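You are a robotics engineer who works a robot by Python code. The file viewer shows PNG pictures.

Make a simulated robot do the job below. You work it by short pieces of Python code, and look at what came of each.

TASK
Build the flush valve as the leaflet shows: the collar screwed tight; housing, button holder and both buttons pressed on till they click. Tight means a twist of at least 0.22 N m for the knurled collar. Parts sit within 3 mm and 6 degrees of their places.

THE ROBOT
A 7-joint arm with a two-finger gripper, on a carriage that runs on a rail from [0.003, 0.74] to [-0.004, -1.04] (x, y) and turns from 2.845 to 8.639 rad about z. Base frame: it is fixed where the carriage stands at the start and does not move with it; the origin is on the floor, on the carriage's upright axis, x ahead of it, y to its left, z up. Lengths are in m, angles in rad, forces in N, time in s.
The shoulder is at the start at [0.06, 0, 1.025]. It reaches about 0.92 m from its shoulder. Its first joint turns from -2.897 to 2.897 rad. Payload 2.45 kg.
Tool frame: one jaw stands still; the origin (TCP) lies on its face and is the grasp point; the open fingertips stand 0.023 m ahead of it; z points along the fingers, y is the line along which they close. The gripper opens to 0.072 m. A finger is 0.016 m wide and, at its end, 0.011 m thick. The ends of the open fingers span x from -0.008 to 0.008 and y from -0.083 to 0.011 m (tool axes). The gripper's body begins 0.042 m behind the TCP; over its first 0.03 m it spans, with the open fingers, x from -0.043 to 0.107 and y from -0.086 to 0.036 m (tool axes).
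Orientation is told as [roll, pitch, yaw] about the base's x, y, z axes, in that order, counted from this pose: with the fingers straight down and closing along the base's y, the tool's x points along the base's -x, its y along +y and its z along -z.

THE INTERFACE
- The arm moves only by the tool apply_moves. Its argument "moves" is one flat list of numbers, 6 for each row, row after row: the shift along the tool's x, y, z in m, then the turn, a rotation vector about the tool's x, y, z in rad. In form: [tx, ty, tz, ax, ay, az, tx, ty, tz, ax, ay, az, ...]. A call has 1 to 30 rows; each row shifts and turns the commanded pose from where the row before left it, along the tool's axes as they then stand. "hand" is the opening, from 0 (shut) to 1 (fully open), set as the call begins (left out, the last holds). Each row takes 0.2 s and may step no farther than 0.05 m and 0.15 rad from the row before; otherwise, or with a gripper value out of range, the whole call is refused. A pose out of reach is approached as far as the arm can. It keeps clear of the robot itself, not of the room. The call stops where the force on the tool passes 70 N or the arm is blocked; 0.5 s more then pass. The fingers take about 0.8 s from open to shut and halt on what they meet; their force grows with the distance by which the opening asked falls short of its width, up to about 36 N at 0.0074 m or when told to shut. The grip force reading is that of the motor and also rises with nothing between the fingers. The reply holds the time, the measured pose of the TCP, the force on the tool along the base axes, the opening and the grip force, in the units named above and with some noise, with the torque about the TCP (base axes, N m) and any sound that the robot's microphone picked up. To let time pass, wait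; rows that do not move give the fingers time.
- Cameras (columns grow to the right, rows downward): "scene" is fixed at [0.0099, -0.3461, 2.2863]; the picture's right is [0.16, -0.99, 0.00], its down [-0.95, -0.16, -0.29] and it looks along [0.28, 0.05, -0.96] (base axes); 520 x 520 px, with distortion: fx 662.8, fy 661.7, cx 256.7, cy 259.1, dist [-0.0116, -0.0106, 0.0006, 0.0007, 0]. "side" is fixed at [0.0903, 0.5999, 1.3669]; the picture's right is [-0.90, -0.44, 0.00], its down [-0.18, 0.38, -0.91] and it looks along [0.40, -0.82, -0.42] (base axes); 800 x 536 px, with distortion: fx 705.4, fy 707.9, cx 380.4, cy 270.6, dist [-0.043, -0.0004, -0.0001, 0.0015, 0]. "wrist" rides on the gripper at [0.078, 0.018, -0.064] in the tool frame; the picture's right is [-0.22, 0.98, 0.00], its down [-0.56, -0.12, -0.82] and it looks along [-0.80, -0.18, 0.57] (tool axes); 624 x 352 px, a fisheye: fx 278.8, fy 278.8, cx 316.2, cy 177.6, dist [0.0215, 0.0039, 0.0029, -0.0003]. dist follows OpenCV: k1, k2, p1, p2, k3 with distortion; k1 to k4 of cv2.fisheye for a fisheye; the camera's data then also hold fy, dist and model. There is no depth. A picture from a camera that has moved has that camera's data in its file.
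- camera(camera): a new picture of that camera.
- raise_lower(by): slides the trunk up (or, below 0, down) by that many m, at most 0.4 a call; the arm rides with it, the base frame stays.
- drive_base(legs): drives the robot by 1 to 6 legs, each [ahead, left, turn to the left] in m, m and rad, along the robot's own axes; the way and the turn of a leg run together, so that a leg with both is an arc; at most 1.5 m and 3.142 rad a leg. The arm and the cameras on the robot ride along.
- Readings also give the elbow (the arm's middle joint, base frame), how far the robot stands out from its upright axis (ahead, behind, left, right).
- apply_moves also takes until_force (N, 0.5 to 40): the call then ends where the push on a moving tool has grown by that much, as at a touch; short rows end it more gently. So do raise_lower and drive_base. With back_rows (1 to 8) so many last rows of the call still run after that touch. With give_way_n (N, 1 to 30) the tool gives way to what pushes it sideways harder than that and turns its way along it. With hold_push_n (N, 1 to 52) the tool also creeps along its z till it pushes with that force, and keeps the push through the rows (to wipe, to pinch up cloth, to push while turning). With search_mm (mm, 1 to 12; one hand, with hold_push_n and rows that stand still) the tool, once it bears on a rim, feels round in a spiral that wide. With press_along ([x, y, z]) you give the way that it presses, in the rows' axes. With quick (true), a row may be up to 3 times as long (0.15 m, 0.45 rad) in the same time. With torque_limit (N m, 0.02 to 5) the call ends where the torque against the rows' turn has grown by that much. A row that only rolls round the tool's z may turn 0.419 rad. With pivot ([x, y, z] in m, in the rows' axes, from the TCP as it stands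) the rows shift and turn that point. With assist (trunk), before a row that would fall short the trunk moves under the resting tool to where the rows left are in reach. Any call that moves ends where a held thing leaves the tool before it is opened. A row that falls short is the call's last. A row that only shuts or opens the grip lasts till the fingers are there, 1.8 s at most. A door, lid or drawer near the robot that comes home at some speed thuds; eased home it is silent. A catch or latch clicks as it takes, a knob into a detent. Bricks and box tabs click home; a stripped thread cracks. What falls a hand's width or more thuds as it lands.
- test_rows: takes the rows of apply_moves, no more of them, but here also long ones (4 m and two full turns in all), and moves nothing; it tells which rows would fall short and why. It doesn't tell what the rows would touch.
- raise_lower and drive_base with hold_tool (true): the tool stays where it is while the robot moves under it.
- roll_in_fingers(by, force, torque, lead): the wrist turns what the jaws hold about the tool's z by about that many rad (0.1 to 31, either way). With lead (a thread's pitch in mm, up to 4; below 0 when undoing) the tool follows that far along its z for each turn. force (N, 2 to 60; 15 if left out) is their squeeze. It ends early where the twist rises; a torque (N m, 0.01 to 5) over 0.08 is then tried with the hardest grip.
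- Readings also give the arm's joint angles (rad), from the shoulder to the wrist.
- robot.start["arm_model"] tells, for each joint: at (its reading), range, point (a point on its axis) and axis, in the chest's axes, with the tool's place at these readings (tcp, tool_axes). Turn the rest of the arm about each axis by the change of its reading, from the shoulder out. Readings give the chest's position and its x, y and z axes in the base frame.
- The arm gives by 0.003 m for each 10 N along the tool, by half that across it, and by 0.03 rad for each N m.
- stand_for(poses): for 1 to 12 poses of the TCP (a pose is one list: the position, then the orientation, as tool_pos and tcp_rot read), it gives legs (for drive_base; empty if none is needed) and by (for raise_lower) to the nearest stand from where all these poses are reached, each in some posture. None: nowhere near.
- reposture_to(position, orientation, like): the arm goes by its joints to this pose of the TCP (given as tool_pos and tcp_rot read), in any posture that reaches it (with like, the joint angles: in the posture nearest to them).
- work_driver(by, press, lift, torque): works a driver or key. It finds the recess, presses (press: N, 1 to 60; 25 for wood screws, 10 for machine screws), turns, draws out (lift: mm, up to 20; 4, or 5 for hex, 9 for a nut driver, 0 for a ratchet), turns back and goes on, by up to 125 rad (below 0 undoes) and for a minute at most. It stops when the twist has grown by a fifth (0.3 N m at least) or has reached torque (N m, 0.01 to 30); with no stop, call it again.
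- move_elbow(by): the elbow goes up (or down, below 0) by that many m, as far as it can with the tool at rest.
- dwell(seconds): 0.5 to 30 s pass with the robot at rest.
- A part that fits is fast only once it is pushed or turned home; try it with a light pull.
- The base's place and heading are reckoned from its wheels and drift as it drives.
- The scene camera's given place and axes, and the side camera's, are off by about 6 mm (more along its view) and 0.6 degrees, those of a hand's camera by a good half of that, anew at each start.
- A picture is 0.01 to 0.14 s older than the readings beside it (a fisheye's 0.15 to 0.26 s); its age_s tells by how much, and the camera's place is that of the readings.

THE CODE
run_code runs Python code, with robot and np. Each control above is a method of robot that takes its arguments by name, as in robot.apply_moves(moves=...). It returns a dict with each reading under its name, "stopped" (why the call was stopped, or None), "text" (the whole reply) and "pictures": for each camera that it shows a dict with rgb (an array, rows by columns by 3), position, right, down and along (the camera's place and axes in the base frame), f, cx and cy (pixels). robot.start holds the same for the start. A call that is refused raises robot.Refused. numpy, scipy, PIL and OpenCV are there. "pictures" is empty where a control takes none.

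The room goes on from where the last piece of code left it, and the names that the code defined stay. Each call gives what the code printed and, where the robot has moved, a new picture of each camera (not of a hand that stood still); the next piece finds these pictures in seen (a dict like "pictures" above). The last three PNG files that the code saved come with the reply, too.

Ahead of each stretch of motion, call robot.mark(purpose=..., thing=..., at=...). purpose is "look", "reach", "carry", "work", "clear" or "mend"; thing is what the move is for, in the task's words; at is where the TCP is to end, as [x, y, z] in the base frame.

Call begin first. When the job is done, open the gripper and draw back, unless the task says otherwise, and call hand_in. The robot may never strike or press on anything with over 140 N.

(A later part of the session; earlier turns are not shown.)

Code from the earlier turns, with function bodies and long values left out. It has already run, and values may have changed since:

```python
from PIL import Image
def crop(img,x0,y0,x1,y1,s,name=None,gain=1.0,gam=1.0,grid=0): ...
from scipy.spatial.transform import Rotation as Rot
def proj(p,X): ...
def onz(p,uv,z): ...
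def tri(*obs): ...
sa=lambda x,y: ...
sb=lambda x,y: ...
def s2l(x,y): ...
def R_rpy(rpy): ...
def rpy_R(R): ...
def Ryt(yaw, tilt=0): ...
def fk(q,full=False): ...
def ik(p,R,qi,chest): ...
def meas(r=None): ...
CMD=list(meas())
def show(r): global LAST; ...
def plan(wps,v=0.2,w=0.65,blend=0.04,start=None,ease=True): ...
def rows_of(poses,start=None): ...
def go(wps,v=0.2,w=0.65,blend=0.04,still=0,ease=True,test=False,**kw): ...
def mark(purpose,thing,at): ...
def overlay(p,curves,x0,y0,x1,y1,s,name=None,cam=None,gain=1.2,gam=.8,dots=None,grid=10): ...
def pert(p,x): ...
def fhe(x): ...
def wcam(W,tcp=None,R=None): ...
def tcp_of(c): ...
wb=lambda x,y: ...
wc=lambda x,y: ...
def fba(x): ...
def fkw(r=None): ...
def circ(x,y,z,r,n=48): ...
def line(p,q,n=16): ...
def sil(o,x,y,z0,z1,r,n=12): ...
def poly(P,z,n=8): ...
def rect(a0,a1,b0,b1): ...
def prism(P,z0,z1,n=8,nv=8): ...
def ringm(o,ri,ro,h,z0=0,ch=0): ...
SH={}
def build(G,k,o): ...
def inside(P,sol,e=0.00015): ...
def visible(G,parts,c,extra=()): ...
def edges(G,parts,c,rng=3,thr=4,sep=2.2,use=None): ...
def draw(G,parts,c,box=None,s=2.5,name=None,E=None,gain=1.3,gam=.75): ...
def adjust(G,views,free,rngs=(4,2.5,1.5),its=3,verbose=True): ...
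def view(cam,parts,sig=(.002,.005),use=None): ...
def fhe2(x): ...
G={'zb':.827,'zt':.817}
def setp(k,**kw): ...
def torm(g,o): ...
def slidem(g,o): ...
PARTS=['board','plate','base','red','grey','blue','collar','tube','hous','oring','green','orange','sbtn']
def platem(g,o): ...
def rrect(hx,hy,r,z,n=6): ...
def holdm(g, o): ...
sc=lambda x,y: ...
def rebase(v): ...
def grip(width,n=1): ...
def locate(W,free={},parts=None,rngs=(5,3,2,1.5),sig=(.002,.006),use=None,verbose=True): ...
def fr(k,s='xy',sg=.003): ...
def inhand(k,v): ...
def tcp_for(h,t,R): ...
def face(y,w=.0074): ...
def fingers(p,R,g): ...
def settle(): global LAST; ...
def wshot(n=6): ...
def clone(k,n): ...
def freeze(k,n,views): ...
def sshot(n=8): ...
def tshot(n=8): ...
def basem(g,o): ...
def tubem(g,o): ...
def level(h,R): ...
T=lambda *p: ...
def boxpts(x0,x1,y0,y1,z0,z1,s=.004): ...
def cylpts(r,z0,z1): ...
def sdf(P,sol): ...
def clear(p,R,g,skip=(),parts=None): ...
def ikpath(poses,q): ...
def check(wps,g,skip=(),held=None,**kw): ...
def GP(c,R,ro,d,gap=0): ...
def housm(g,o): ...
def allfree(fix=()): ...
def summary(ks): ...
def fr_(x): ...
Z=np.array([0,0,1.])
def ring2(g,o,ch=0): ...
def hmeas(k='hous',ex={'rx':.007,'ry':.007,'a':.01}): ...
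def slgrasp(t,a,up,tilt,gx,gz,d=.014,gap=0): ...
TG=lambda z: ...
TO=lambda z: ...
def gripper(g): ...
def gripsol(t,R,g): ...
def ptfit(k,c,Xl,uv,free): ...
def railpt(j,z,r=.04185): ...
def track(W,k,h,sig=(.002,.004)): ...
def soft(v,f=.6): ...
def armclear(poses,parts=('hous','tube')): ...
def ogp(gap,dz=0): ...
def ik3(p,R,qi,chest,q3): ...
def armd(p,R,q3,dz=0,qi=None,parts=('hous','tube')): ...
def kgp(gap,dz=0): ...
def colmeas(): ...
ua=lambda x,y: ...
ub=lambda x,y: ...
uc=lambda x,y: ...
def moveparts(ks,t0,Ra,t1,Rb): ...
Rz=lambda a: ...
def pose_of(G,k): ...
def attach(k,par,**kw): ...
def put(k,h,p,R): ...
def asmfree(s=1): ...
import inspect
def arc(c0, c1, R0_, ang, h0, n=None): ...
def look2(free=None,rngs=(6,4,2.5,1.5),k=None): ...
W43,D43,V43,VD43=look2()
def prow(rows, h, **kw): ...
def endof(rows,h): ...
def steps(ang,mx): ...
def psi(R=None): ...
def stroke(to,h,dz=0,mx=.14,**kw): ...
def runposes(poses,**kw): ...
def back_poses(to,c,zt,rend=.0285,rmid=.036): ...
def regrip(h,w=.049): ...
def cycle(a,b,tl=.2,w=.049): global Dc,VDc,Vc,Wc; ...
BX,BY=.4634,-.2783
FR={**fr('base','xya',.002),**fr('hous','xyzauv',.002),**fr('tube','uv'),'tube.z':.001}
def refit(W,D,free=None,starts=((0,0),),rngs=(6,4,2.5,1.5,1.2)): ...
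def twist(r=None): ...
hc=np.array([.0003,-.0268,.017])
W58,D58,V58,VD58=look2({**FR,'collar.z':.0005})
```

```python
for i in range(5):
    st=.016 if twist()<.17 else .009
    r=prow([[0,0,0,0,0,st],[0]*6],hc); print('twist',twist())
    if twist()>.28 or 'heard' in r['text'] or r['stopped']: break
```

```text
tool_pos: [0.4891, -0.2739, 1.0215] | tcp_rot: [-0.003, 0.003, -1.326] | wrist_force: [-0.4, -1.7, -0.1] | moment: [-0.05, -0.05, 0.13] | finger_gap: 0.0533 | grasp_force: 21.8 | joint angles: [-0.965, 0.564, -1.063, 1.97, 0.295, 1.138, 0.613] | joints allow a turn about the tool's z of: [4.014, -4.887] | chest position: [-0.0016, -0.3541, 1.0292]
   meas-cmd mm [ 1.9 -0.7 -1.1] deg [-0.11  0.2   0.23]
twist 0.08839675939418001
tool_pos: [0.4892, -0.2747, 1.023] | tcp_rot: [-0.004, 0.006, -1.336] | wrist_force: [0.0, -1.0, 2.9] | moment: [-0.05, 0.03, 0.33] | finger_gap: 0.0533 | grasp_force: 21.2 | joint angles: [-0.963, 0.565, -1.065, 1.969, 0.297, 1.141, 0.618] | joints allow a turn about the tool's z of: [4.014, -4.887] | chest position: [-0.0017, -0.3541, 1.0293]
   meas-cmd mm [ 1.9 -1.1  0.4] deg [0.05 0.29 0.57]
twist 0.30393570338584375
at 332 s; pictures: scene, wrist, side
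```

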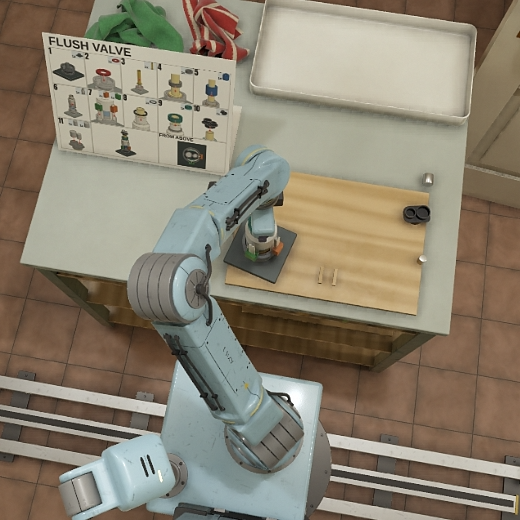

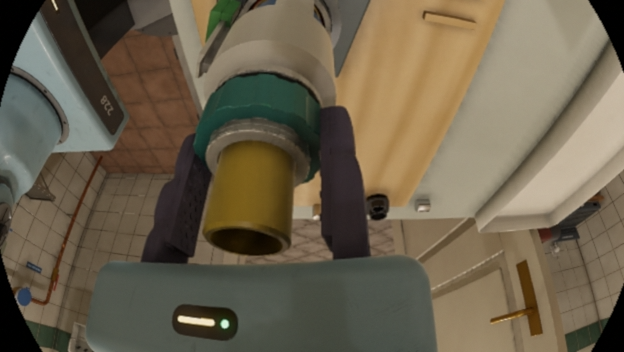

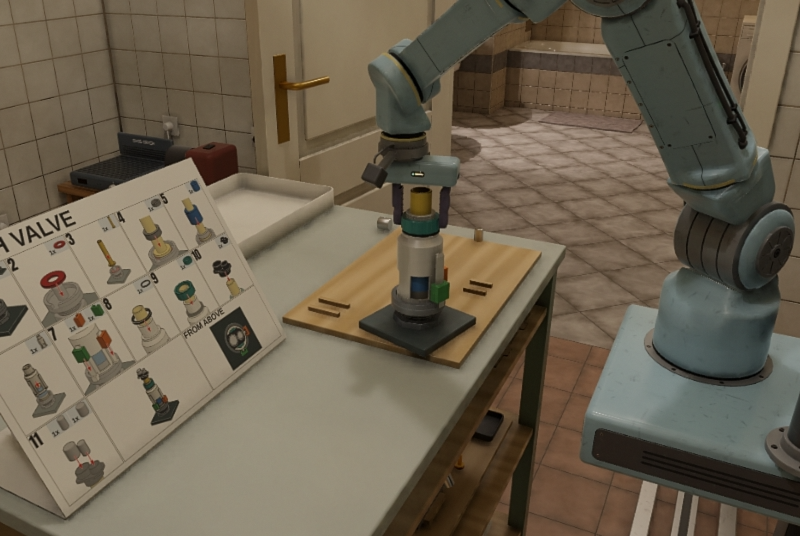

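```python
W59,D59,V59,VD59=look2({**FR,'collar.z':.0003},rngs=(4,2.5,1.5,1.2)); print('twist',twist()); hn=inhand('hous',V59)
soft(V59,.6)
BX,BY=.4633,-.2785
da=G['base.a']-G['hous.a']+.003; print(da)
R1=Ryt(psi()+np.degrees(da),0); R1=Rot.from_rotvec(.5*Rot.from_matrix(level(hn,R1)@R1.T).as_rotvec()).as_matrix()@R1
p1=tcp_for(hn,[BX,BY-.0005,.8945],R1); print(p1-CMD[0])
mark('mend','housing',p1)
go([(CMD[0]+Z*.001+CMD[1]@[.0005,0,0],Rot.from_euler('z',.02).as_matrix()@CMD[1]),(p1,R1)],v=.015,w=.12,blend=.001)
put('hous',hn,*CMD)
W60,D60,V60,VD60=look2(FR,rngs=(4,2.5,1.5,1.2)); hn=inhand('hous',V60)
draw(G,PARTS,V60['c'],(100,0,470,300),3,'w.png')
draw(G,PARTS,VD60['c'],(370,180,470,330),7,'d.png')
```

```text
base.x 463.4(0.2); base.y -279.2(0.4); base.a -256.3(4.9); hous.x 462.7(0.2); hous.y -281.5(0.5); hous.z 882.4(0.3); hous.a -357.3(6.4); hous.rx -11.9(3.1); hous.ry 3.2(1.9); tube.rx -3.1(3.4); tube.ry -6.0(2.0); tube.z 886.1(0.3); collar.z 113.0(0.1)
  view 0 [-0.7 -0.  -1.6 -2.5 -2.5  2.6] sd [0.4 0.5 0.3 1.1 1.3 1.3] (362, 0.24)
  view 1 [-0.  -0.   0.1 -0.3 -0.  -0. ] sd [0.2 0.2 0.2 0.2 0.3 0.2] (421, 0.1)
vis-cmd [ 1.5 -1.3 -0.9] [-0.07  0.04  0.61]
twist 0.28115353630957257
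in hand [ -0.81 -26.95 139.34] axis [ 0.0138  0.0057 -0.9999] xdir [-0.5586  0.8294 -0.003 ]
vis-cmd [ 1.5 -1.3 -0.9] [-0.07  0.04  0.61]
0.10394808859822441
[0.0002 0.0039 0.0119]
tool_pos: [0.4899, -0.2693, 1.0326] | tcp_rot: [0.005, 0.012, -1.243] | wrist_force: [-0.6, -0.7, -1.5] | moment: [-0.04, 0.0, 0.03] | finger_gap: 0.0533 | grasp_force: 21.8 | joint angles: [-0.963, 0.531, -1.045, 1.953, 0.255, 1.155, 0.565] | joints allow a turn about the tool's z of: [4.014, -4.189] | chest position: [-0.0016, -0.354, 1.0293]
   meas-cmd mm [ 1.5  1.1 -1.3] deg [ 0.32 -0.02 -0.42]
base.x 463.4(0.2); base.y -279.4(0.4); base.a -255.9(5.5); hous.x 464.8(0.3); hous.y -278.2(0.6); hous.z 893.6(0.3); hous.a -268.0(8.9); hous.rx 9.6(3.3); hous.ry -8.5(2.1); tube.rx -11.2(3.5); tube.ry 1.2(2.4); tube.z 887.4(0.3)
  view 0 [-0.1 -0.7  0.4 -3.7  0.4  0.8] sd [0.4 0.6 0.3 1.3 1.4 1.3] (312, 0.28)
  view 1 [-0.  -0.   0.1 -0.2 -0.  -0. ] sd [0.2 0.2 0.2 0.2 0.3 0.2] (390, 0.12)
vis-cmd [ 1.4 -0.  -0.7] [ 0.1  -0.   -0.49]
in hand [ -0.52 -26.66 139.53] axis [ 0.0022 -0.0077 -1.    ] xdir [-0.5601  0.8284 -0.0076]
at 335 s; pictures: scene, wrist, side, w.png, d.png
```

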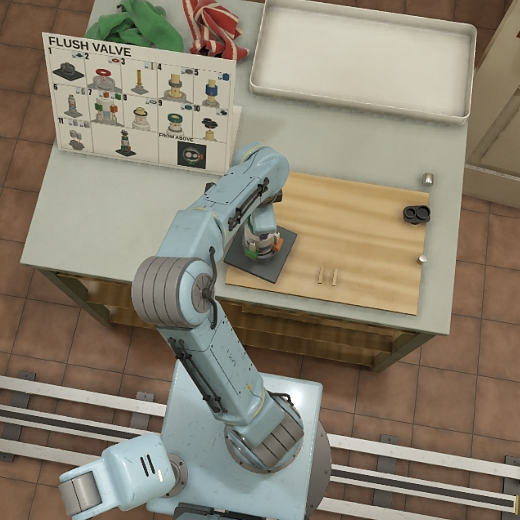

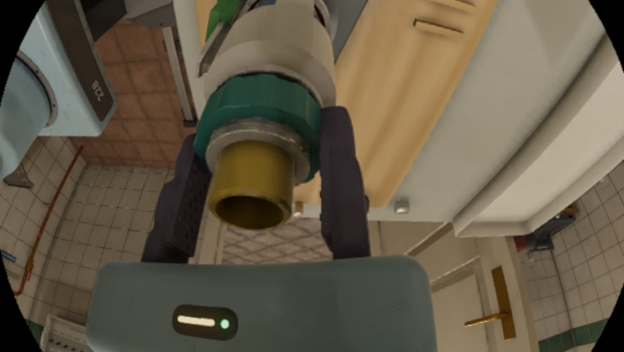

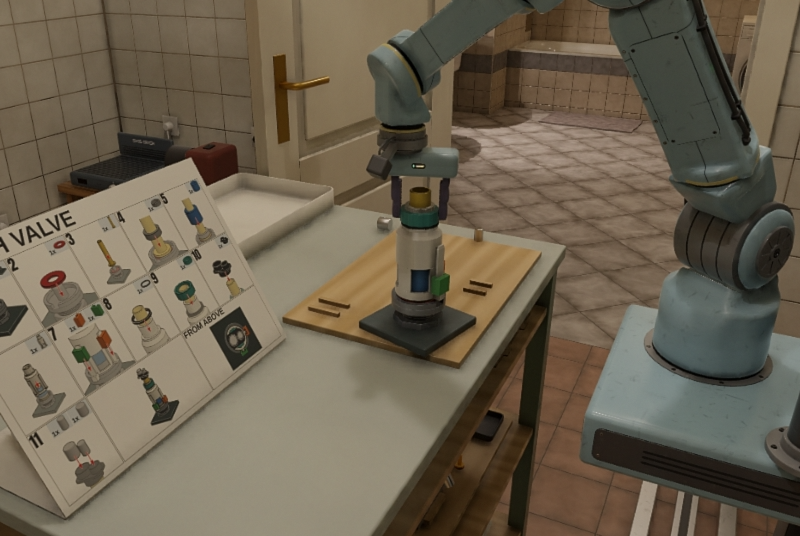

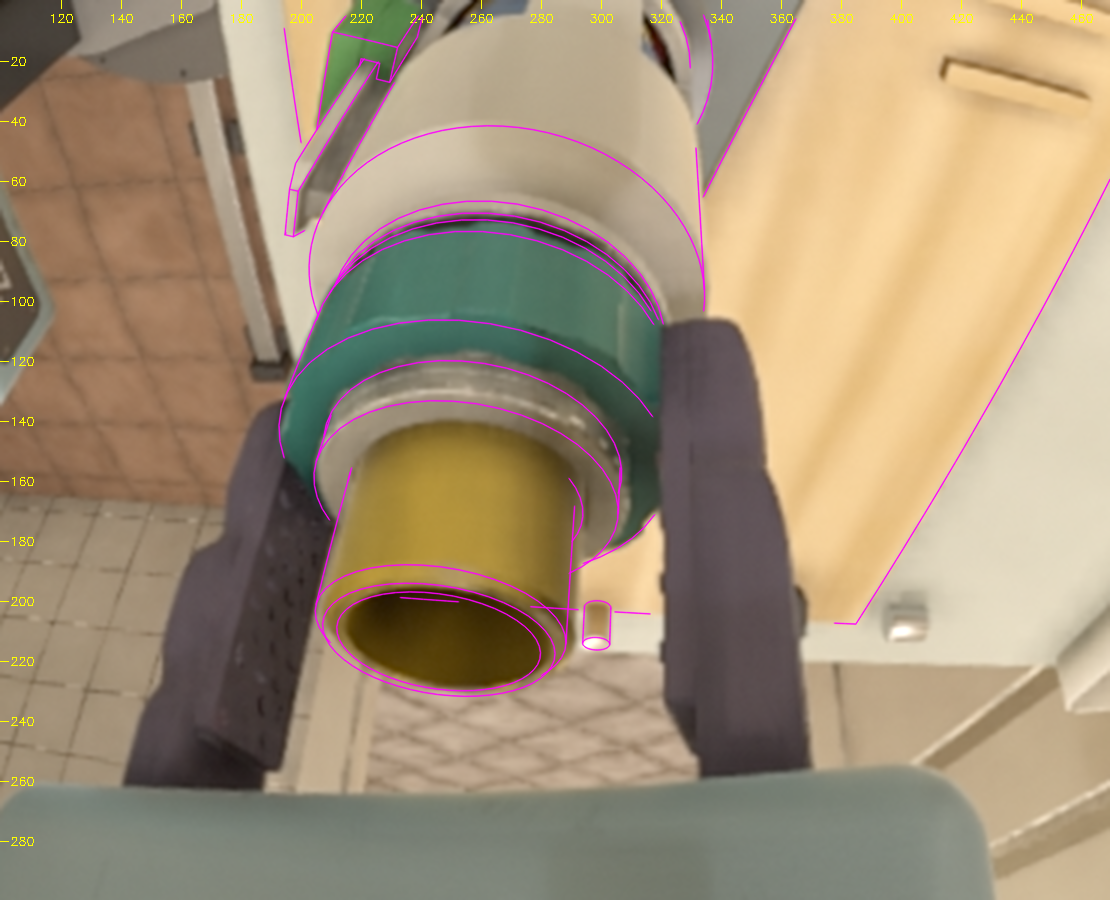

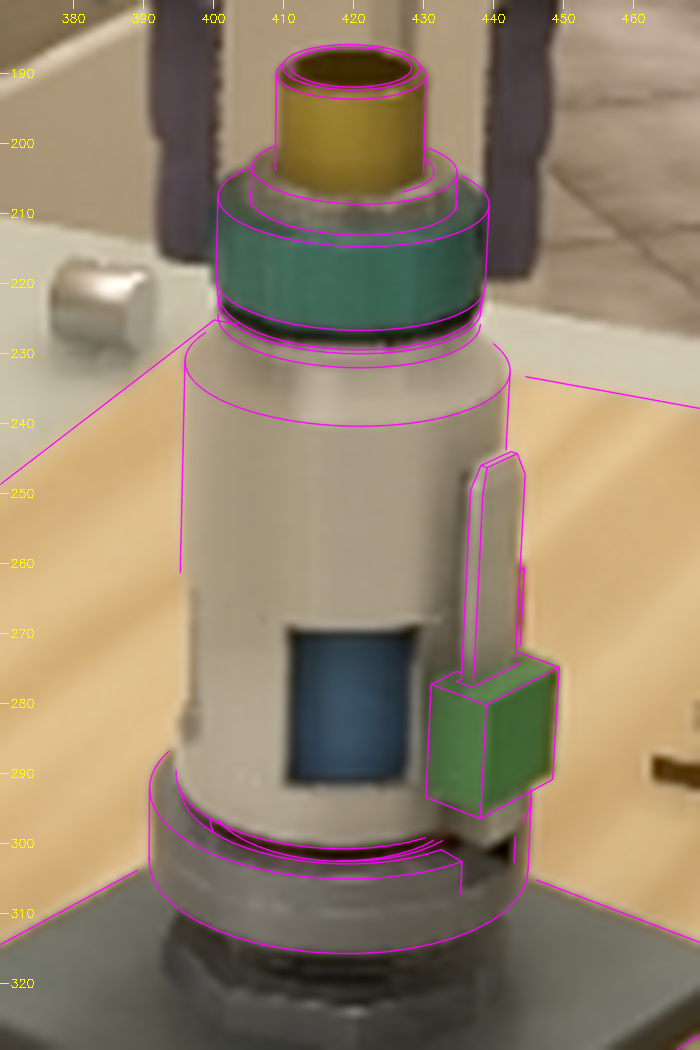

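```python
Q=Rot.align_vectors([[.011,.003,-1]],[hn[1][:,2]])[0].as_matrix()@hn[1]
put('hous',(np.array([-.0006,-.0268,.1393]),Q),*tcp_of(V60['c'])); G['collar.z']=.1128; setp('tube',rx=-.005,ry=.006)
V60=view(V60['c'],PARTS,(.002,.006),None); VD60=view(D60,PARTS,(.0002,.0003),None)
adjust(G,[V60,VD60],FR,rngs=(2.5,1.5,1.2)); hn=inhand('hous',V60)
draw(G,PARTS,V60['c'],(100,0,470,300),3,'w.png')
```

```text
base.x 463.3(0.2); base.y -279.5(0.4); base.a -256.2(5.6); hous.x 464.6(0.2); hous.y -278.8(0.6); hous.z 894.2(0.3); hous.a -268.8(7.6); hous.rx -4.3(3.1); hous.ry -3.2(1.8); tube.rx 5.7(3.4); tube.ry 3.1(2.3); tube.z 886.4(0.3)
  view 0 [-0.6 -0.6  0.3  1.2 -1.3  0.6] sd [0.4 0.6 0.3 1.3 1.4 1.3] (371, 0.23)
  view 1 [ 0.  -0.   0.1 -0.3 -0.   0. ] sd [0.2 0.2 0.2 0.2 0.3 0.2] (384, 0.1)
in hand [ -0.8 -26.7 139.1] axis [ 0.0144  0.0035 -0.9999] xdir [-0.5612  0.8276 -0.0052]
at 335 s; pictures: w.png
```

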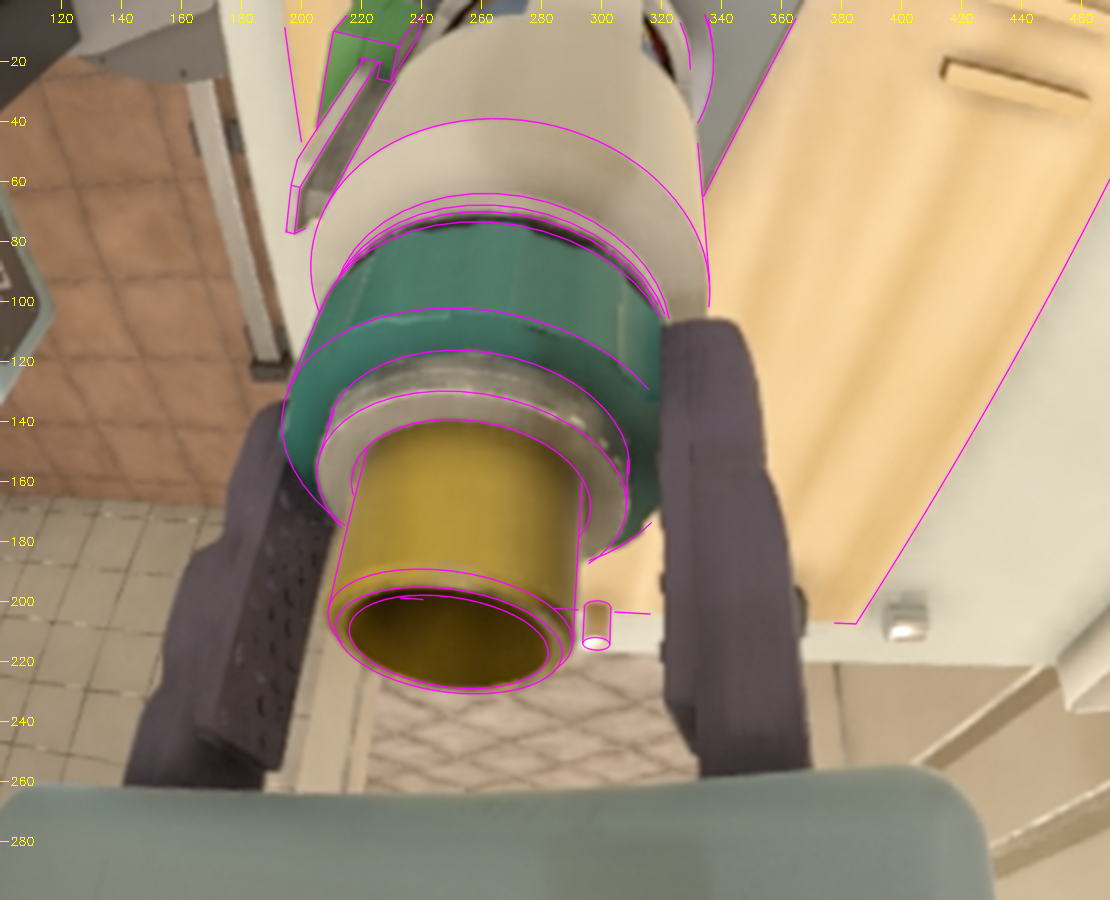

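```python
R1=Rot.from_euler('z',.01).as_matrix()@CMD[1]; c0=CMD[0]+CMD[1]@hn[0]
pA=tcp_for(hn,c0+[-.0009,-.0005,0],R1)
mark('mend','housing',pA-Z*.0117)
r=go([(pA,R1),(pA-Z*.0135,R1)],v=.008,blend=.0005,until_force=4)
put('hous',hn,meas()[0]+(tcp_of(V60['c'])[0]-W60['tcp']),tcp_of(V60['c'])[1])
W61,D61,V61,VD61=look2(FR,rngs=(4,2.5,1.5,1.2)); inhand('hous',V61)
draw(G,PARTS,V61['c'],(100,0,470,300),3,'w.png')
```

```text
STOPPED stopped in row 12: the force on the tool changed by as much as was asked; the commanded pose now lies on the row's line, as far along as the tool got
tool_pos: [0.4887, -0.2713, 1.0242] | tcp_rot: [0.003, 0.009, -1.234] | wrist_force: [0.4, -0.6, -0.1] | moment: [-0.14, -0.01, 0.06] | finger_gap: 0.0533 | grasp_force: 21.1 | joint angles: [-0.953, 0.543, -1.03, 1.97, 0.279, 1.124, 0.555] | joints allow a turn about the tool's z of: [4.014, -4.887] | chest position: [-0.0015, -0.3541, 1.0293] | stopped in row 12: the force on the tool changed by as much as was asked; the commanded pose now lies on the row's line, as far along as the tool got
   meas-cmd mm [0. 0. 0.] deg [0. 0. 0.]
base.x 463.4(0.2); base.y -279.5(0.4); base.a -255.4(5.3); hous.x 463.3(0.2); hous.y -279.7(0.6); hous.z 883.3(0.3); hous.a -258.6(7.9); hous.rx -0.8(3.1); hous.ry -2.7(1.9); tube.rx -1.7(3.0); tube.ry -1.2(2.1); tube.z 886.5(0.3)
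  view 0 [-0.8 -0.2 -1.7 -1.4 -2.8  0. ] sd [0.4 0.6 0.3 1.3 1.3 1.4] (406, 0.23)
  view 1 [ 0.  -0.   0.1 -0.3 -0.   0. ] sd [0.2 0.2 0.2 0.2 0.3 0.2] (408, 0.09)
vis-cmd [-0.6 -0.3 -1.5] [-0.08 -0.16  0.  ]
in hand [ -0.41 -26.72 139.22] axis [ 0.0084  0.0029 -1.    ] xdir [-0.5608  0.8279 -0.0023]
at 339 s; pictures: scene, wrist, side, w.png
```

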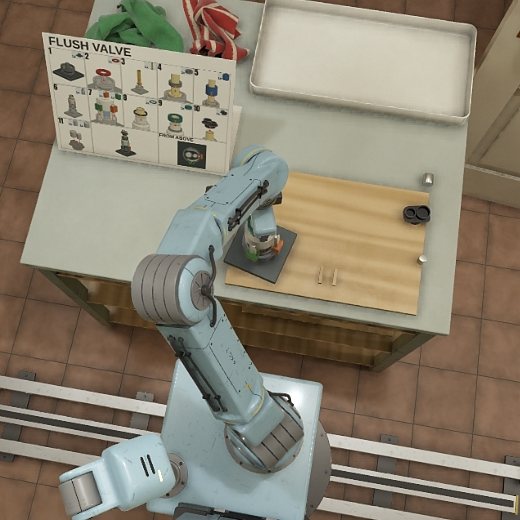

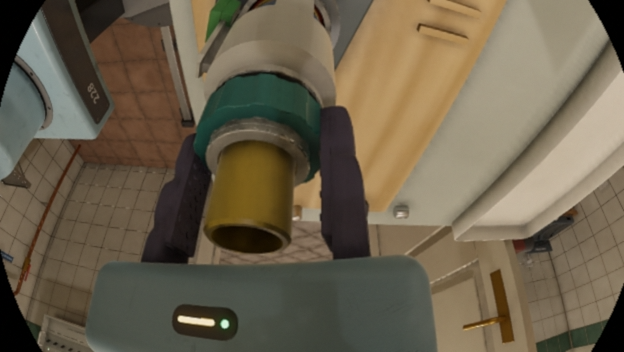

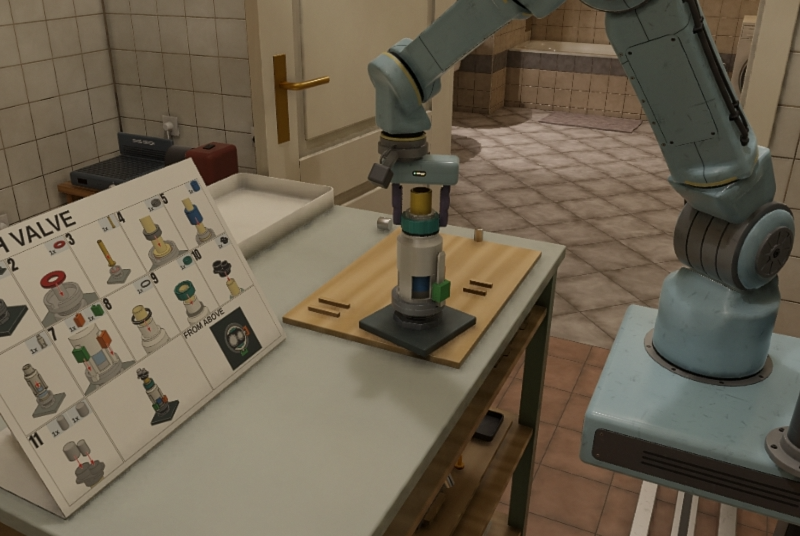

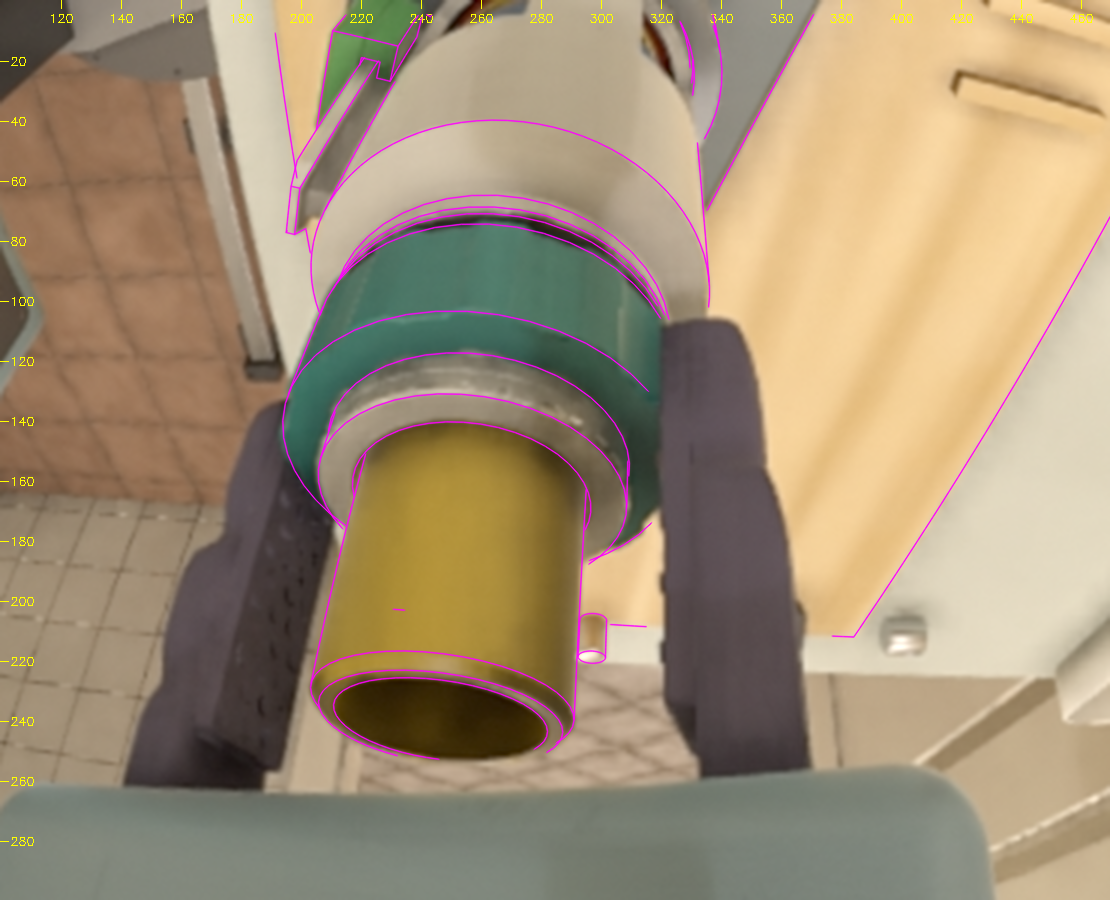

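```python
soft(V61,.8)
BX,BY=.4633,-.2794
Rn=Ryt(psi(),0); zn=.8827+.1372+.023+.005
pn=np.r_[BX,BY,zn]+Rn@[0,.0175,0]
mark('mend','housing',pn)
P=[(CMD[0]+CMD[1]@[0,.0007,0],CMD[1]),(CMD[0]+CMD[1]@[0,.002,0],CMD[1])]
P+=plan([(np.r_[BX,BY,zn-.006]+Rn@[0,.0305,0],Rn),(np.r_[BX,BY,zn]+Rn@[0,.025,0],Rn),(pn,Rn)],v=.03,blend=.002,start=P[-1])
runposes(P,hand=.061/.072)
W62,D62,V62,VD62=look2(FR,rngs=(5,3,2,1.5,1.2)); h=inhand('hous',V62); ht=inhand('tube',V62)
print('neck centre',(h[0]+h[1][:,2]*.1372)*1e3,'tube top',(ht[0]+ht[1][:,2]*.166)*1e3)
draw(G,PARTS,V62['c'],(100,0,470,300),3,'w.png')
```

```text
vis-cmd [-0.6 -0.3 -1.5] [-0.08 -0.16  0.  ]
tool_pos: [0.481, -0.2715, 1.0475] | tcp_rot: [0.002, 0.001, -1.234] | wrist_force: [0.6, 0.4, 0.4] | moment: [0.0, -0.02, -0.03] | finger_gap: 0.0605 | grasp_force: 0.0 | joint angles: [-1.0, 0.49, -1.072, 1.962, 0.199, 1.168, 0.592] | joints allow a turn about the tool's z of: [4.014, -4.189] | chest position: [-0.0016, -0.354, 1.0293]
   meas-cmd mm [ 1.2  2.1 -0.4] deg [ 0.09 -0.09 -0.  ]
base.x 463.4(0.2); base.y -279.4(0.4); base.a -253.6(5.3); hous.x 463.7(0.3); hous.y -279.1(0.6); hous.z 883.4(0.3); hous.a -260.9(11.9); hous.rx 4.3(3.5); hous.ry -5.4(2.1); tube.rx -4.4(3.3); tube.ry -0.6(2.2); tube.z 887.5(0.3)
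  view 0 [-0.6 -0.9 -0.  -3.1 -2.8 -0.9] sd [0.4 0.6 0.3 1.3 1.4 1.4] (357, 0.18)
  view 1 [ 0.  -0.1  0.1 -0.3 -0.   0. ] sd [0.2 0.2 0.2 0.2 0.3 0.2] (417, 0.11)
vis-cmd [ 0.8  0.8 -0. ] [-0.12 -0.14 -0.11]
in hand [  0.09 -18.31 164.44] axis [-0.0051 -0.0049 -1.    ] xdir [-0.5612  0.8277 -0.0012]
in hand [  0.92 -18.31 160.27] axis [ 0.0016  0.0025 -1.    ] xdir [-0.5492  0.8357  0.0012]
neck centre [ -0.6105 -18.9865  27.2417] tube top [  1.1812 -17.8926  -5.7261]
at 342 s; pictures: scene, wrist, side, w.png
```

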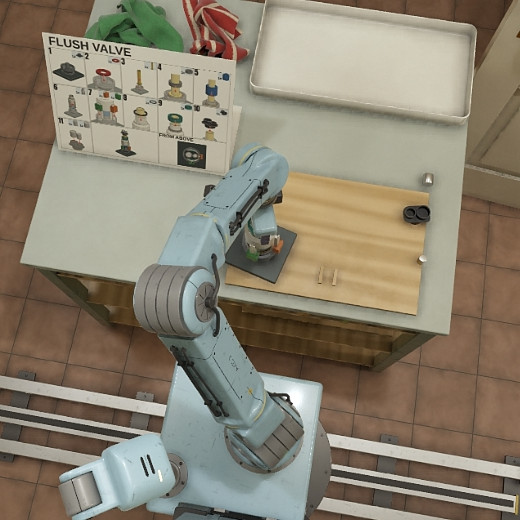

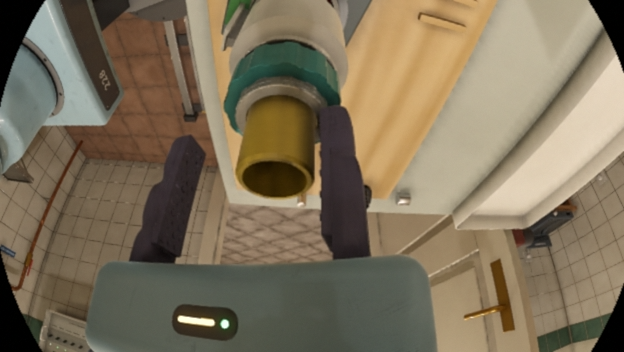

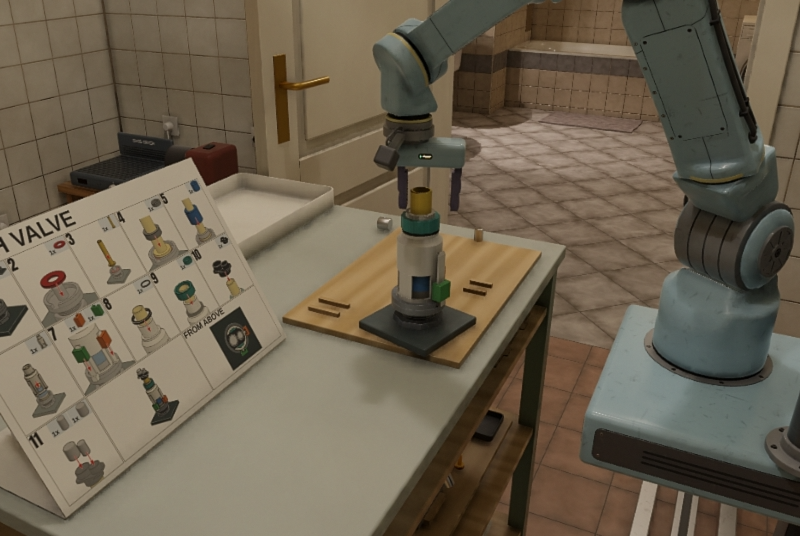

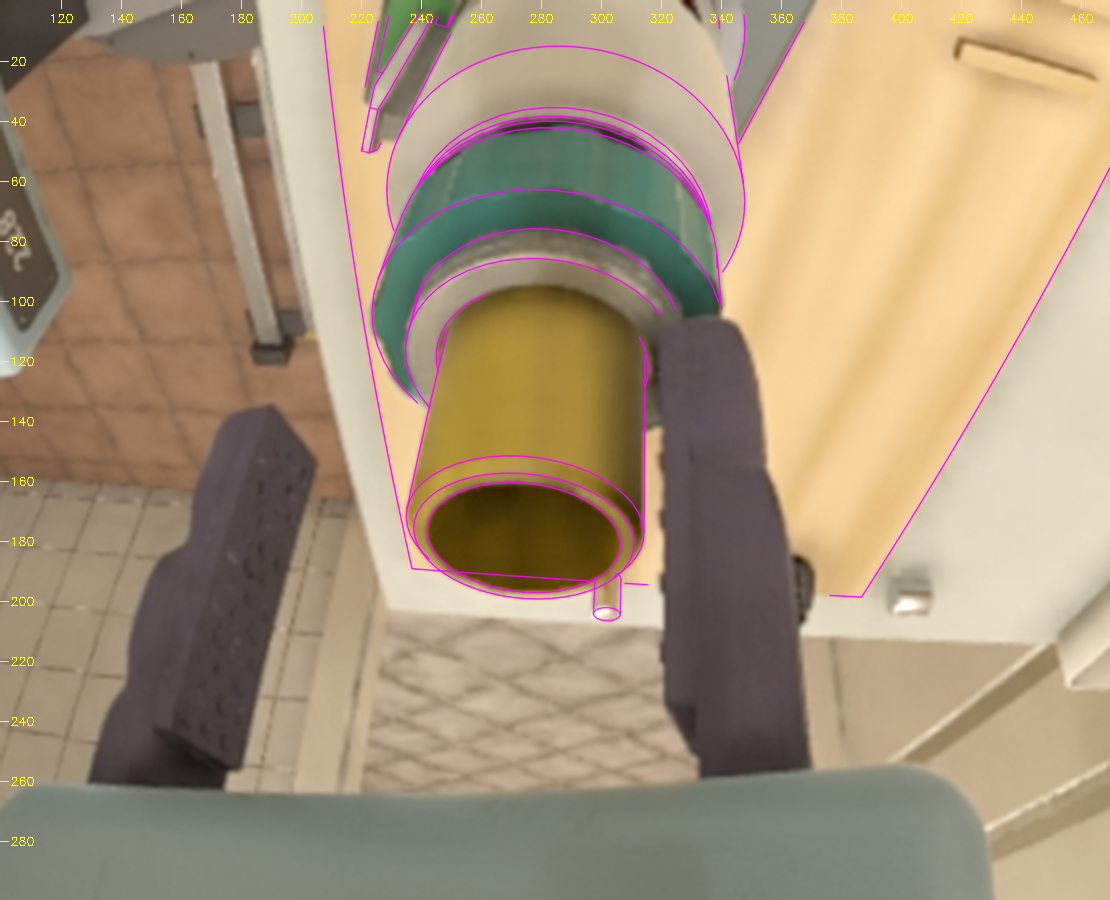

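```python
pA=CMD[0]+CMD[1]@[-.0002,-.0009,.001]
mark('mend','housing',pA-Z*.0035)
r=go([(pA,None),(pA-Z*.0065,None)],v=.005,blend=.0003,until_force=5,hand=.0357/.072)
```

```text
STOPPED stopped in row 9: the force on the tool changed by as much as was asked; the commanded pose now lies on the row's line, as far along as the tool got
tool_pos: [0.4798, -0.2718, 1.0429] | tcp_rot: [0.0, 0.001, -1.234] | wrist_force: [0.7, -0.4, 0.6] | moment: [0.04, 0.01, 0.01] | finger_gap: 0.0351 | grasp_force: 0.1 | joint angles: [-0.997, 0.496, -1.066, 1.974, 0.211, 1.15, 0.588] | joints allow a turn about the tool's z of: [4.014, -4.189] | chest position: [-0.0016, -0.354, 1.0292] | heard: snap | stopped in row 9: the force on the tool changed by as much as was asked; the commanded pose now lies on the row's line, as far along as the tool got
   meas-cmd mm [0. 0. 0.] deg [ 0.05  0.02 -0.  ]
at 344 s; pictures: scene, wrist, side
```

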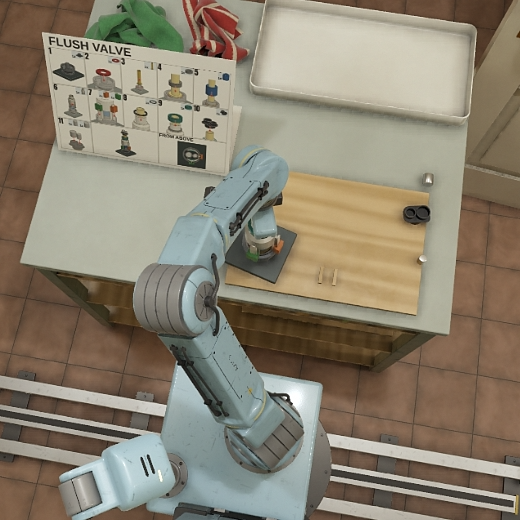

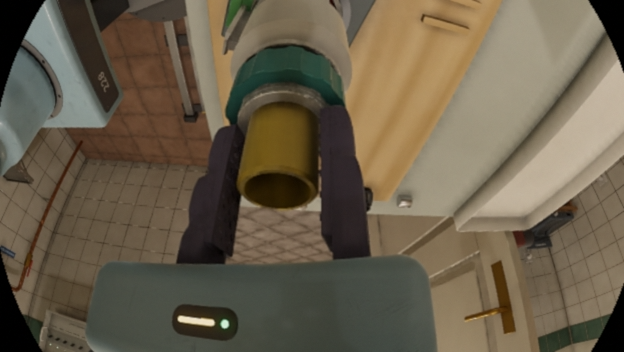

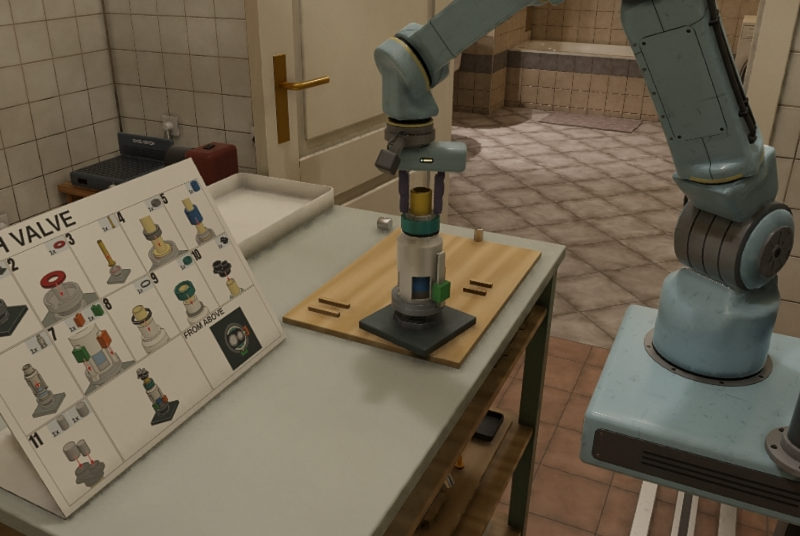

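```python
Rh=Ryt(np.degrees(G['holder.a'])-270,0); ch=np.array([G['holder.x'],G['holder.y'],.8321])
ph=ch+Z*(.004+.023)+Rh@[0,.0205+.001,0]
ppre=ph+Z*.045+Rh@[0,.006,0]
wps=[(CMD[0]+Z*.004,None),(CMD[0]+Z*.02+CMD[1]@[0,.008,0],None),(CMD[0]+Z*.052+CMD[1]@[0,.010,0],None),(np.array([.525,-.385,1.085]),Rh),(ppre+[-.01,.03,.05],Rh),(ppre,Rh)]
P=plan(wps[:3],v=.07,blend=.004,ease=False); P+=plan(wps[3:],v=.2,blend=.04,start=P[-1])
print([clear(p,R,.058)[0][0] for p,R in P])
mark('reach','button holder',ppre)
runposes(P,hand=.058/.072)
W63=wshot(10); D63=sshot()
V63=view(wcam(W63),PARTS,(.002,.006),None); VD63=view(D63,PARTS,(.0002,.0003),None)
adjust(G,[V63,VD63],{**fr('holder','xya'),**fr('sbtn','xy')},rngs=(5,3,2,1.5))
draw(G,PARTS,V63['c'],(200,0,380,130),6,'w.png')
crop(W63['rgbf'],200,0,380,130,6,'d.png',gain=2.2,gam=.65)
crop(W43['rgbf'],480,45,560,125,10,'d2.png',gain=1.3,gam=.8)
```

```text
[6.7, 10.8, 13.3, 22.9, 22.1, 29.2, 55.9, 84.9, 91.2, 99.3, 111.5, 132.4, 134.4, 104.6, 78.2, 52.8, 31.3, 24.0]
tool_pos: [0.6303, -0.6195, 0.9029] | tcp_rot: [-0.002, 0.005, -1.354] | wrist_force: [0.2, -1.2, -0.6] | moment: [0.01, -0.01, 0.01] | finger_gap: 0.0587 | grasp_force: 0.2 | joint angles: [0.044, 1.054, -0.778, 1.279, 0.387, 1.307, 0.084] | joints allow a turn about the tool's z of: [4.014, -3.84] | chest position: [-0.0015, -0.3541, 1.0298]
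   meas-cmd mm [ 0.3 -2.1 -1.2] deg [ 0.26  0.17 -0.03]
holder.x 602.5(0.2); holder.y -623.6(0.3); holder.a 3363.4(4.1); sbtn.x 495.9(0.3); sbtn.y -646.5(0.3)
  view 0 [-1.9 -0.1 -0.7 -4.5 -6.1  3. ] sd [0.5 0.5 0.5 3.6 2.  2.3] (319, 0.24)
  view 1 [-0.  -0.   0.2 -0.3 -0.   0. ] sd [0.2 0.2 0.2 0.2 0.3 0.2] (427, 0.13)
at 349 s; pictures: scene, wrist, side, w.png, d.png, d2.png
```

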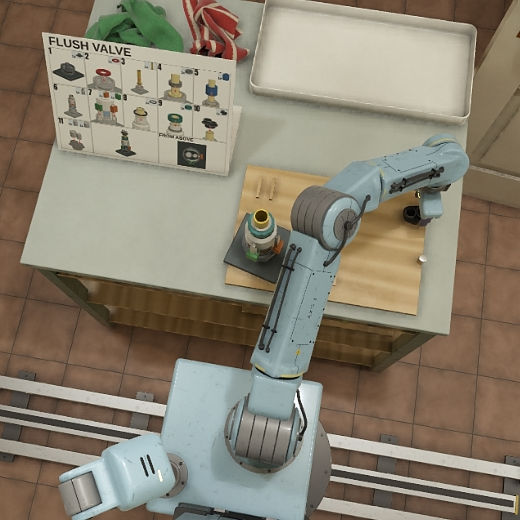

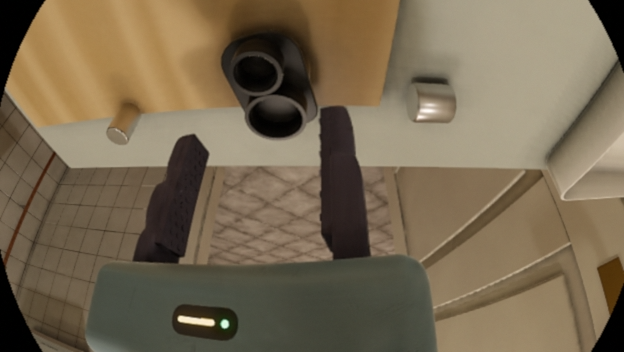

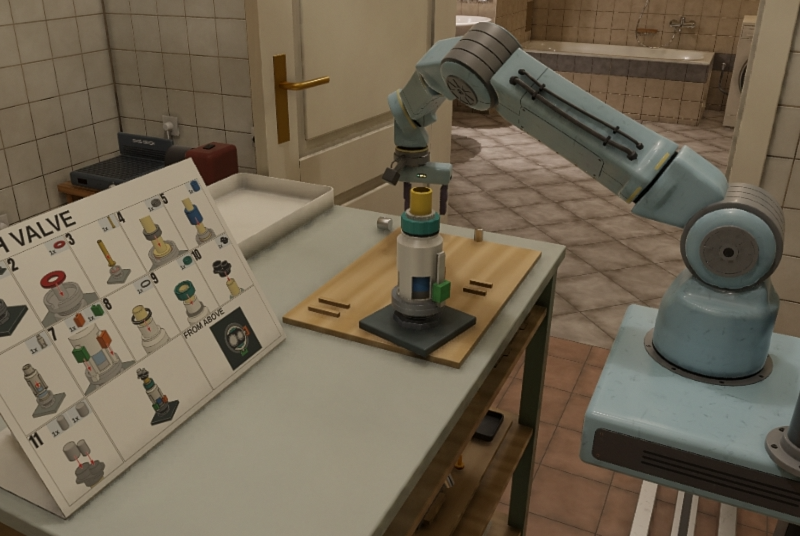

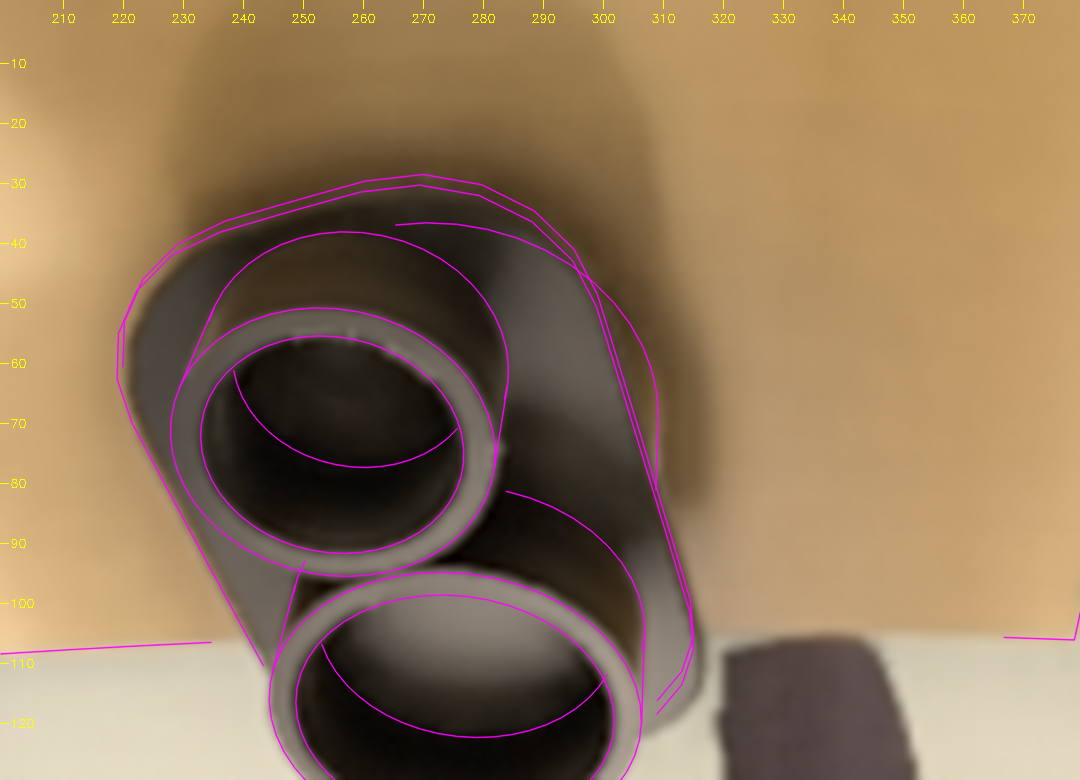

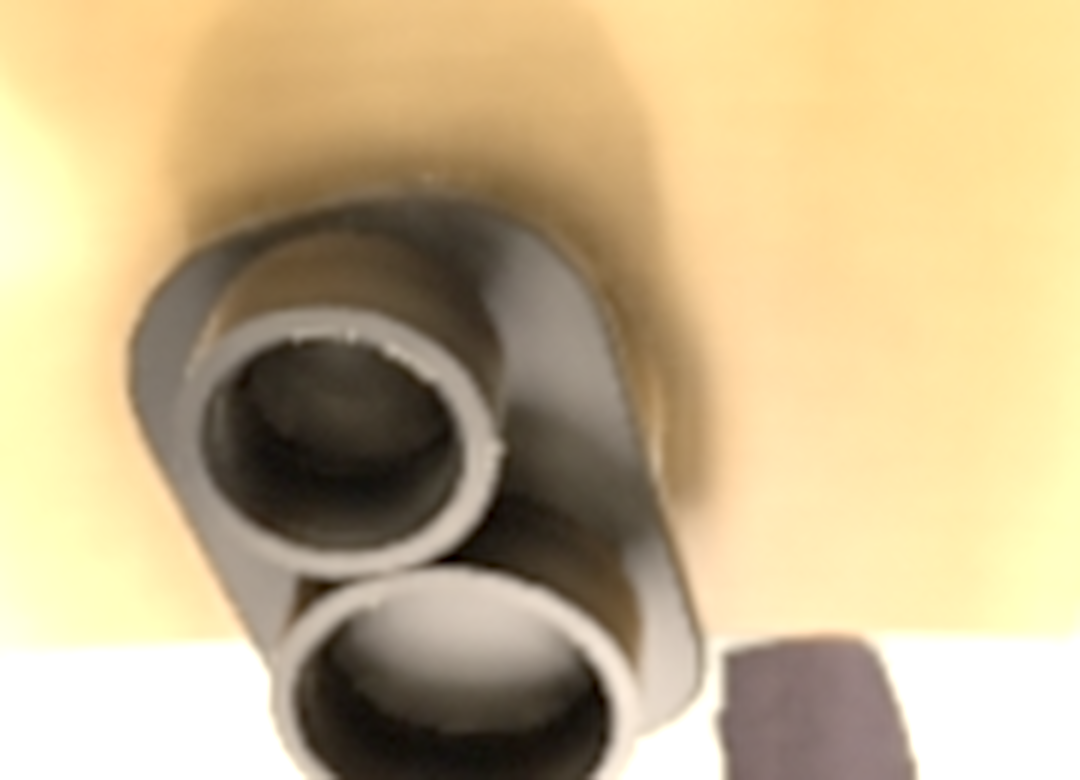

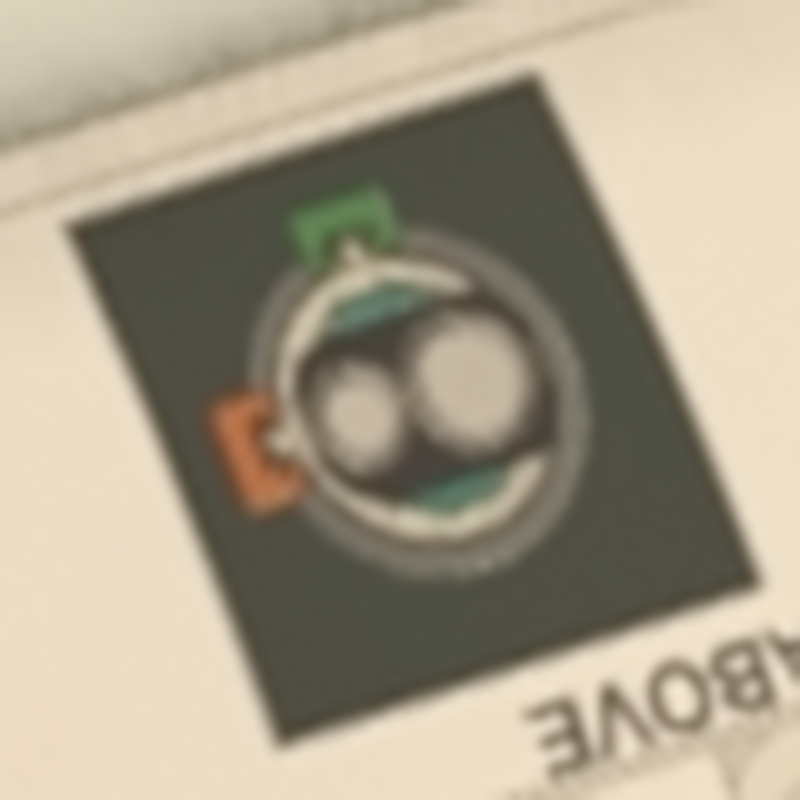

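```python
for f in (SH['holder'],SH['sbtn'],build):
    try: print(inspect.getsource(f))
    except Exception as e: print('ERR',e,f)
im=np.hstack([crop(W63['rgbf'],395,65,470,135,8,gain=1.4,gam=.8),crop(W63['rgbf'],90,90,165,160,8,gain=1.4,gam=.8)]); Image.fromarray(im).save('w.png')
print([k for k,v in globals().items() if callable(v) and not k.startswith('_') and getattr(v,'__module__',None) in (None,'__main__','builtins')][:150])
```

```text
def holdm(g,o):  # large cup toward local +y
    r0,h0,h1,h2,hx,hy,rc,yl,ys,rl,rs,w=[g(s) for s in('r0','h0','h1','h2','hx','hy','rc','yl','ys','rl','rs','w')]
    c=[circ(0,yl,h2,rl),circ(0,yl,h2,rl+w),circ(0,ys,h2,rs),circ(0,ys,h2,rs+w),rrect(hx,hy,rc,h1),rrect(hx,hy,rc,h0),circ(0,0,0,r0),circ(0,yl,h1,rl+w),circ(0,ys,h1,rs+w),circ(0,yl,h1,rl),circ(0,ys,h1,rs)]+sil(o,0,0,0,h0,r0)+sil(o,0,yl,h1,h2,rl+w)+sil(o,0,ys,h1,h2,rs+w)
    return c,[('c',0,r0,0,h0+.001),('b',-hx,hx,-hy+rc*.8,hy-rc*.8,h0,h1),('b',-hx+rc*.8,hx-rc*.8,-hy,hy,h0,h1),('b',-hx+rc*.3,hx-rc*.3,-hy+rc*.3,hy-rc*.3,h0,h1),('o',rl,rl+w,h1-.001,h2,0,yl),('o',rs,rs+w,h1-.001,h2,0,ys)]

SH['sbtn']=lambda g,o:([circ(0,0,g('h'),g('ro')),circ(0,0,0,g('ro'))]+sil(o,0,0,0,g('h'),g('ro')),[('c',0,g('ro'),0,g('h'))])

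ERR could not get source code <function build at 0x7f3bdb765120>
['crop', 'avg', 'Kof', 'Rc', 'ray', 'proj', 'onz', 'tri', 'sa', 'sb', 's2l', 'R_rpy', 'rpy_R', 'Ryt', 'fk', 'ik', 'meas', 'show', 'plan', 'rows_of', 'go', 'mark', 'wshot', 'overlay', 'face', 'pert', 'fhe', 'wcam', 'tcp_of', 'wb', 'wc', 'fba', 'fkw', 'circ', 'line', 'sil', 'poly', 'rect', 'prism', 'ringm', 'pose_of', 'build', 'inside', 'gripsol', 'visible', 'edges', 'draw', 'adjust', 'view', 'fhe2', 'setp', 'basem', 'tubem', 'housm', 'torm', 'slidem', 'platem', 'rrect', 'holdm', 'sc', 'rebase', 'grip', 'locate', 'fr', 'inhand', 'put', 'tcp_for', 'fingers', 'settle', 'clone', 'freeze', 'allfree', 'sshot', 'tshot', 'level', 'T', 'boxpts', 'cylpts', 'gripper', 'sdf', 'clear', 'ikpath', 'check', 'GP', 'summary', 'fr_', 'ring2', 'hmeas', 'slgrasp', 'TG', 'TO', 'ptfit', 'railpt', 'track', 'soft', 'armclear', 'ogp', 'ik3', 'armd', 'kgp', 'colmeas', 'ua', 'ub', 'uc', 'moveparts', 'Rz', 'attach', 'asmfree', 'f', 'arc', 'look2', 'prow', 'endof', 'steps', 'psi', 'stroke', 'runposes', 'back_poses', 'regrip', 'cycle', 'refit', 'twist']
at 349 s; pictures: w.png
```

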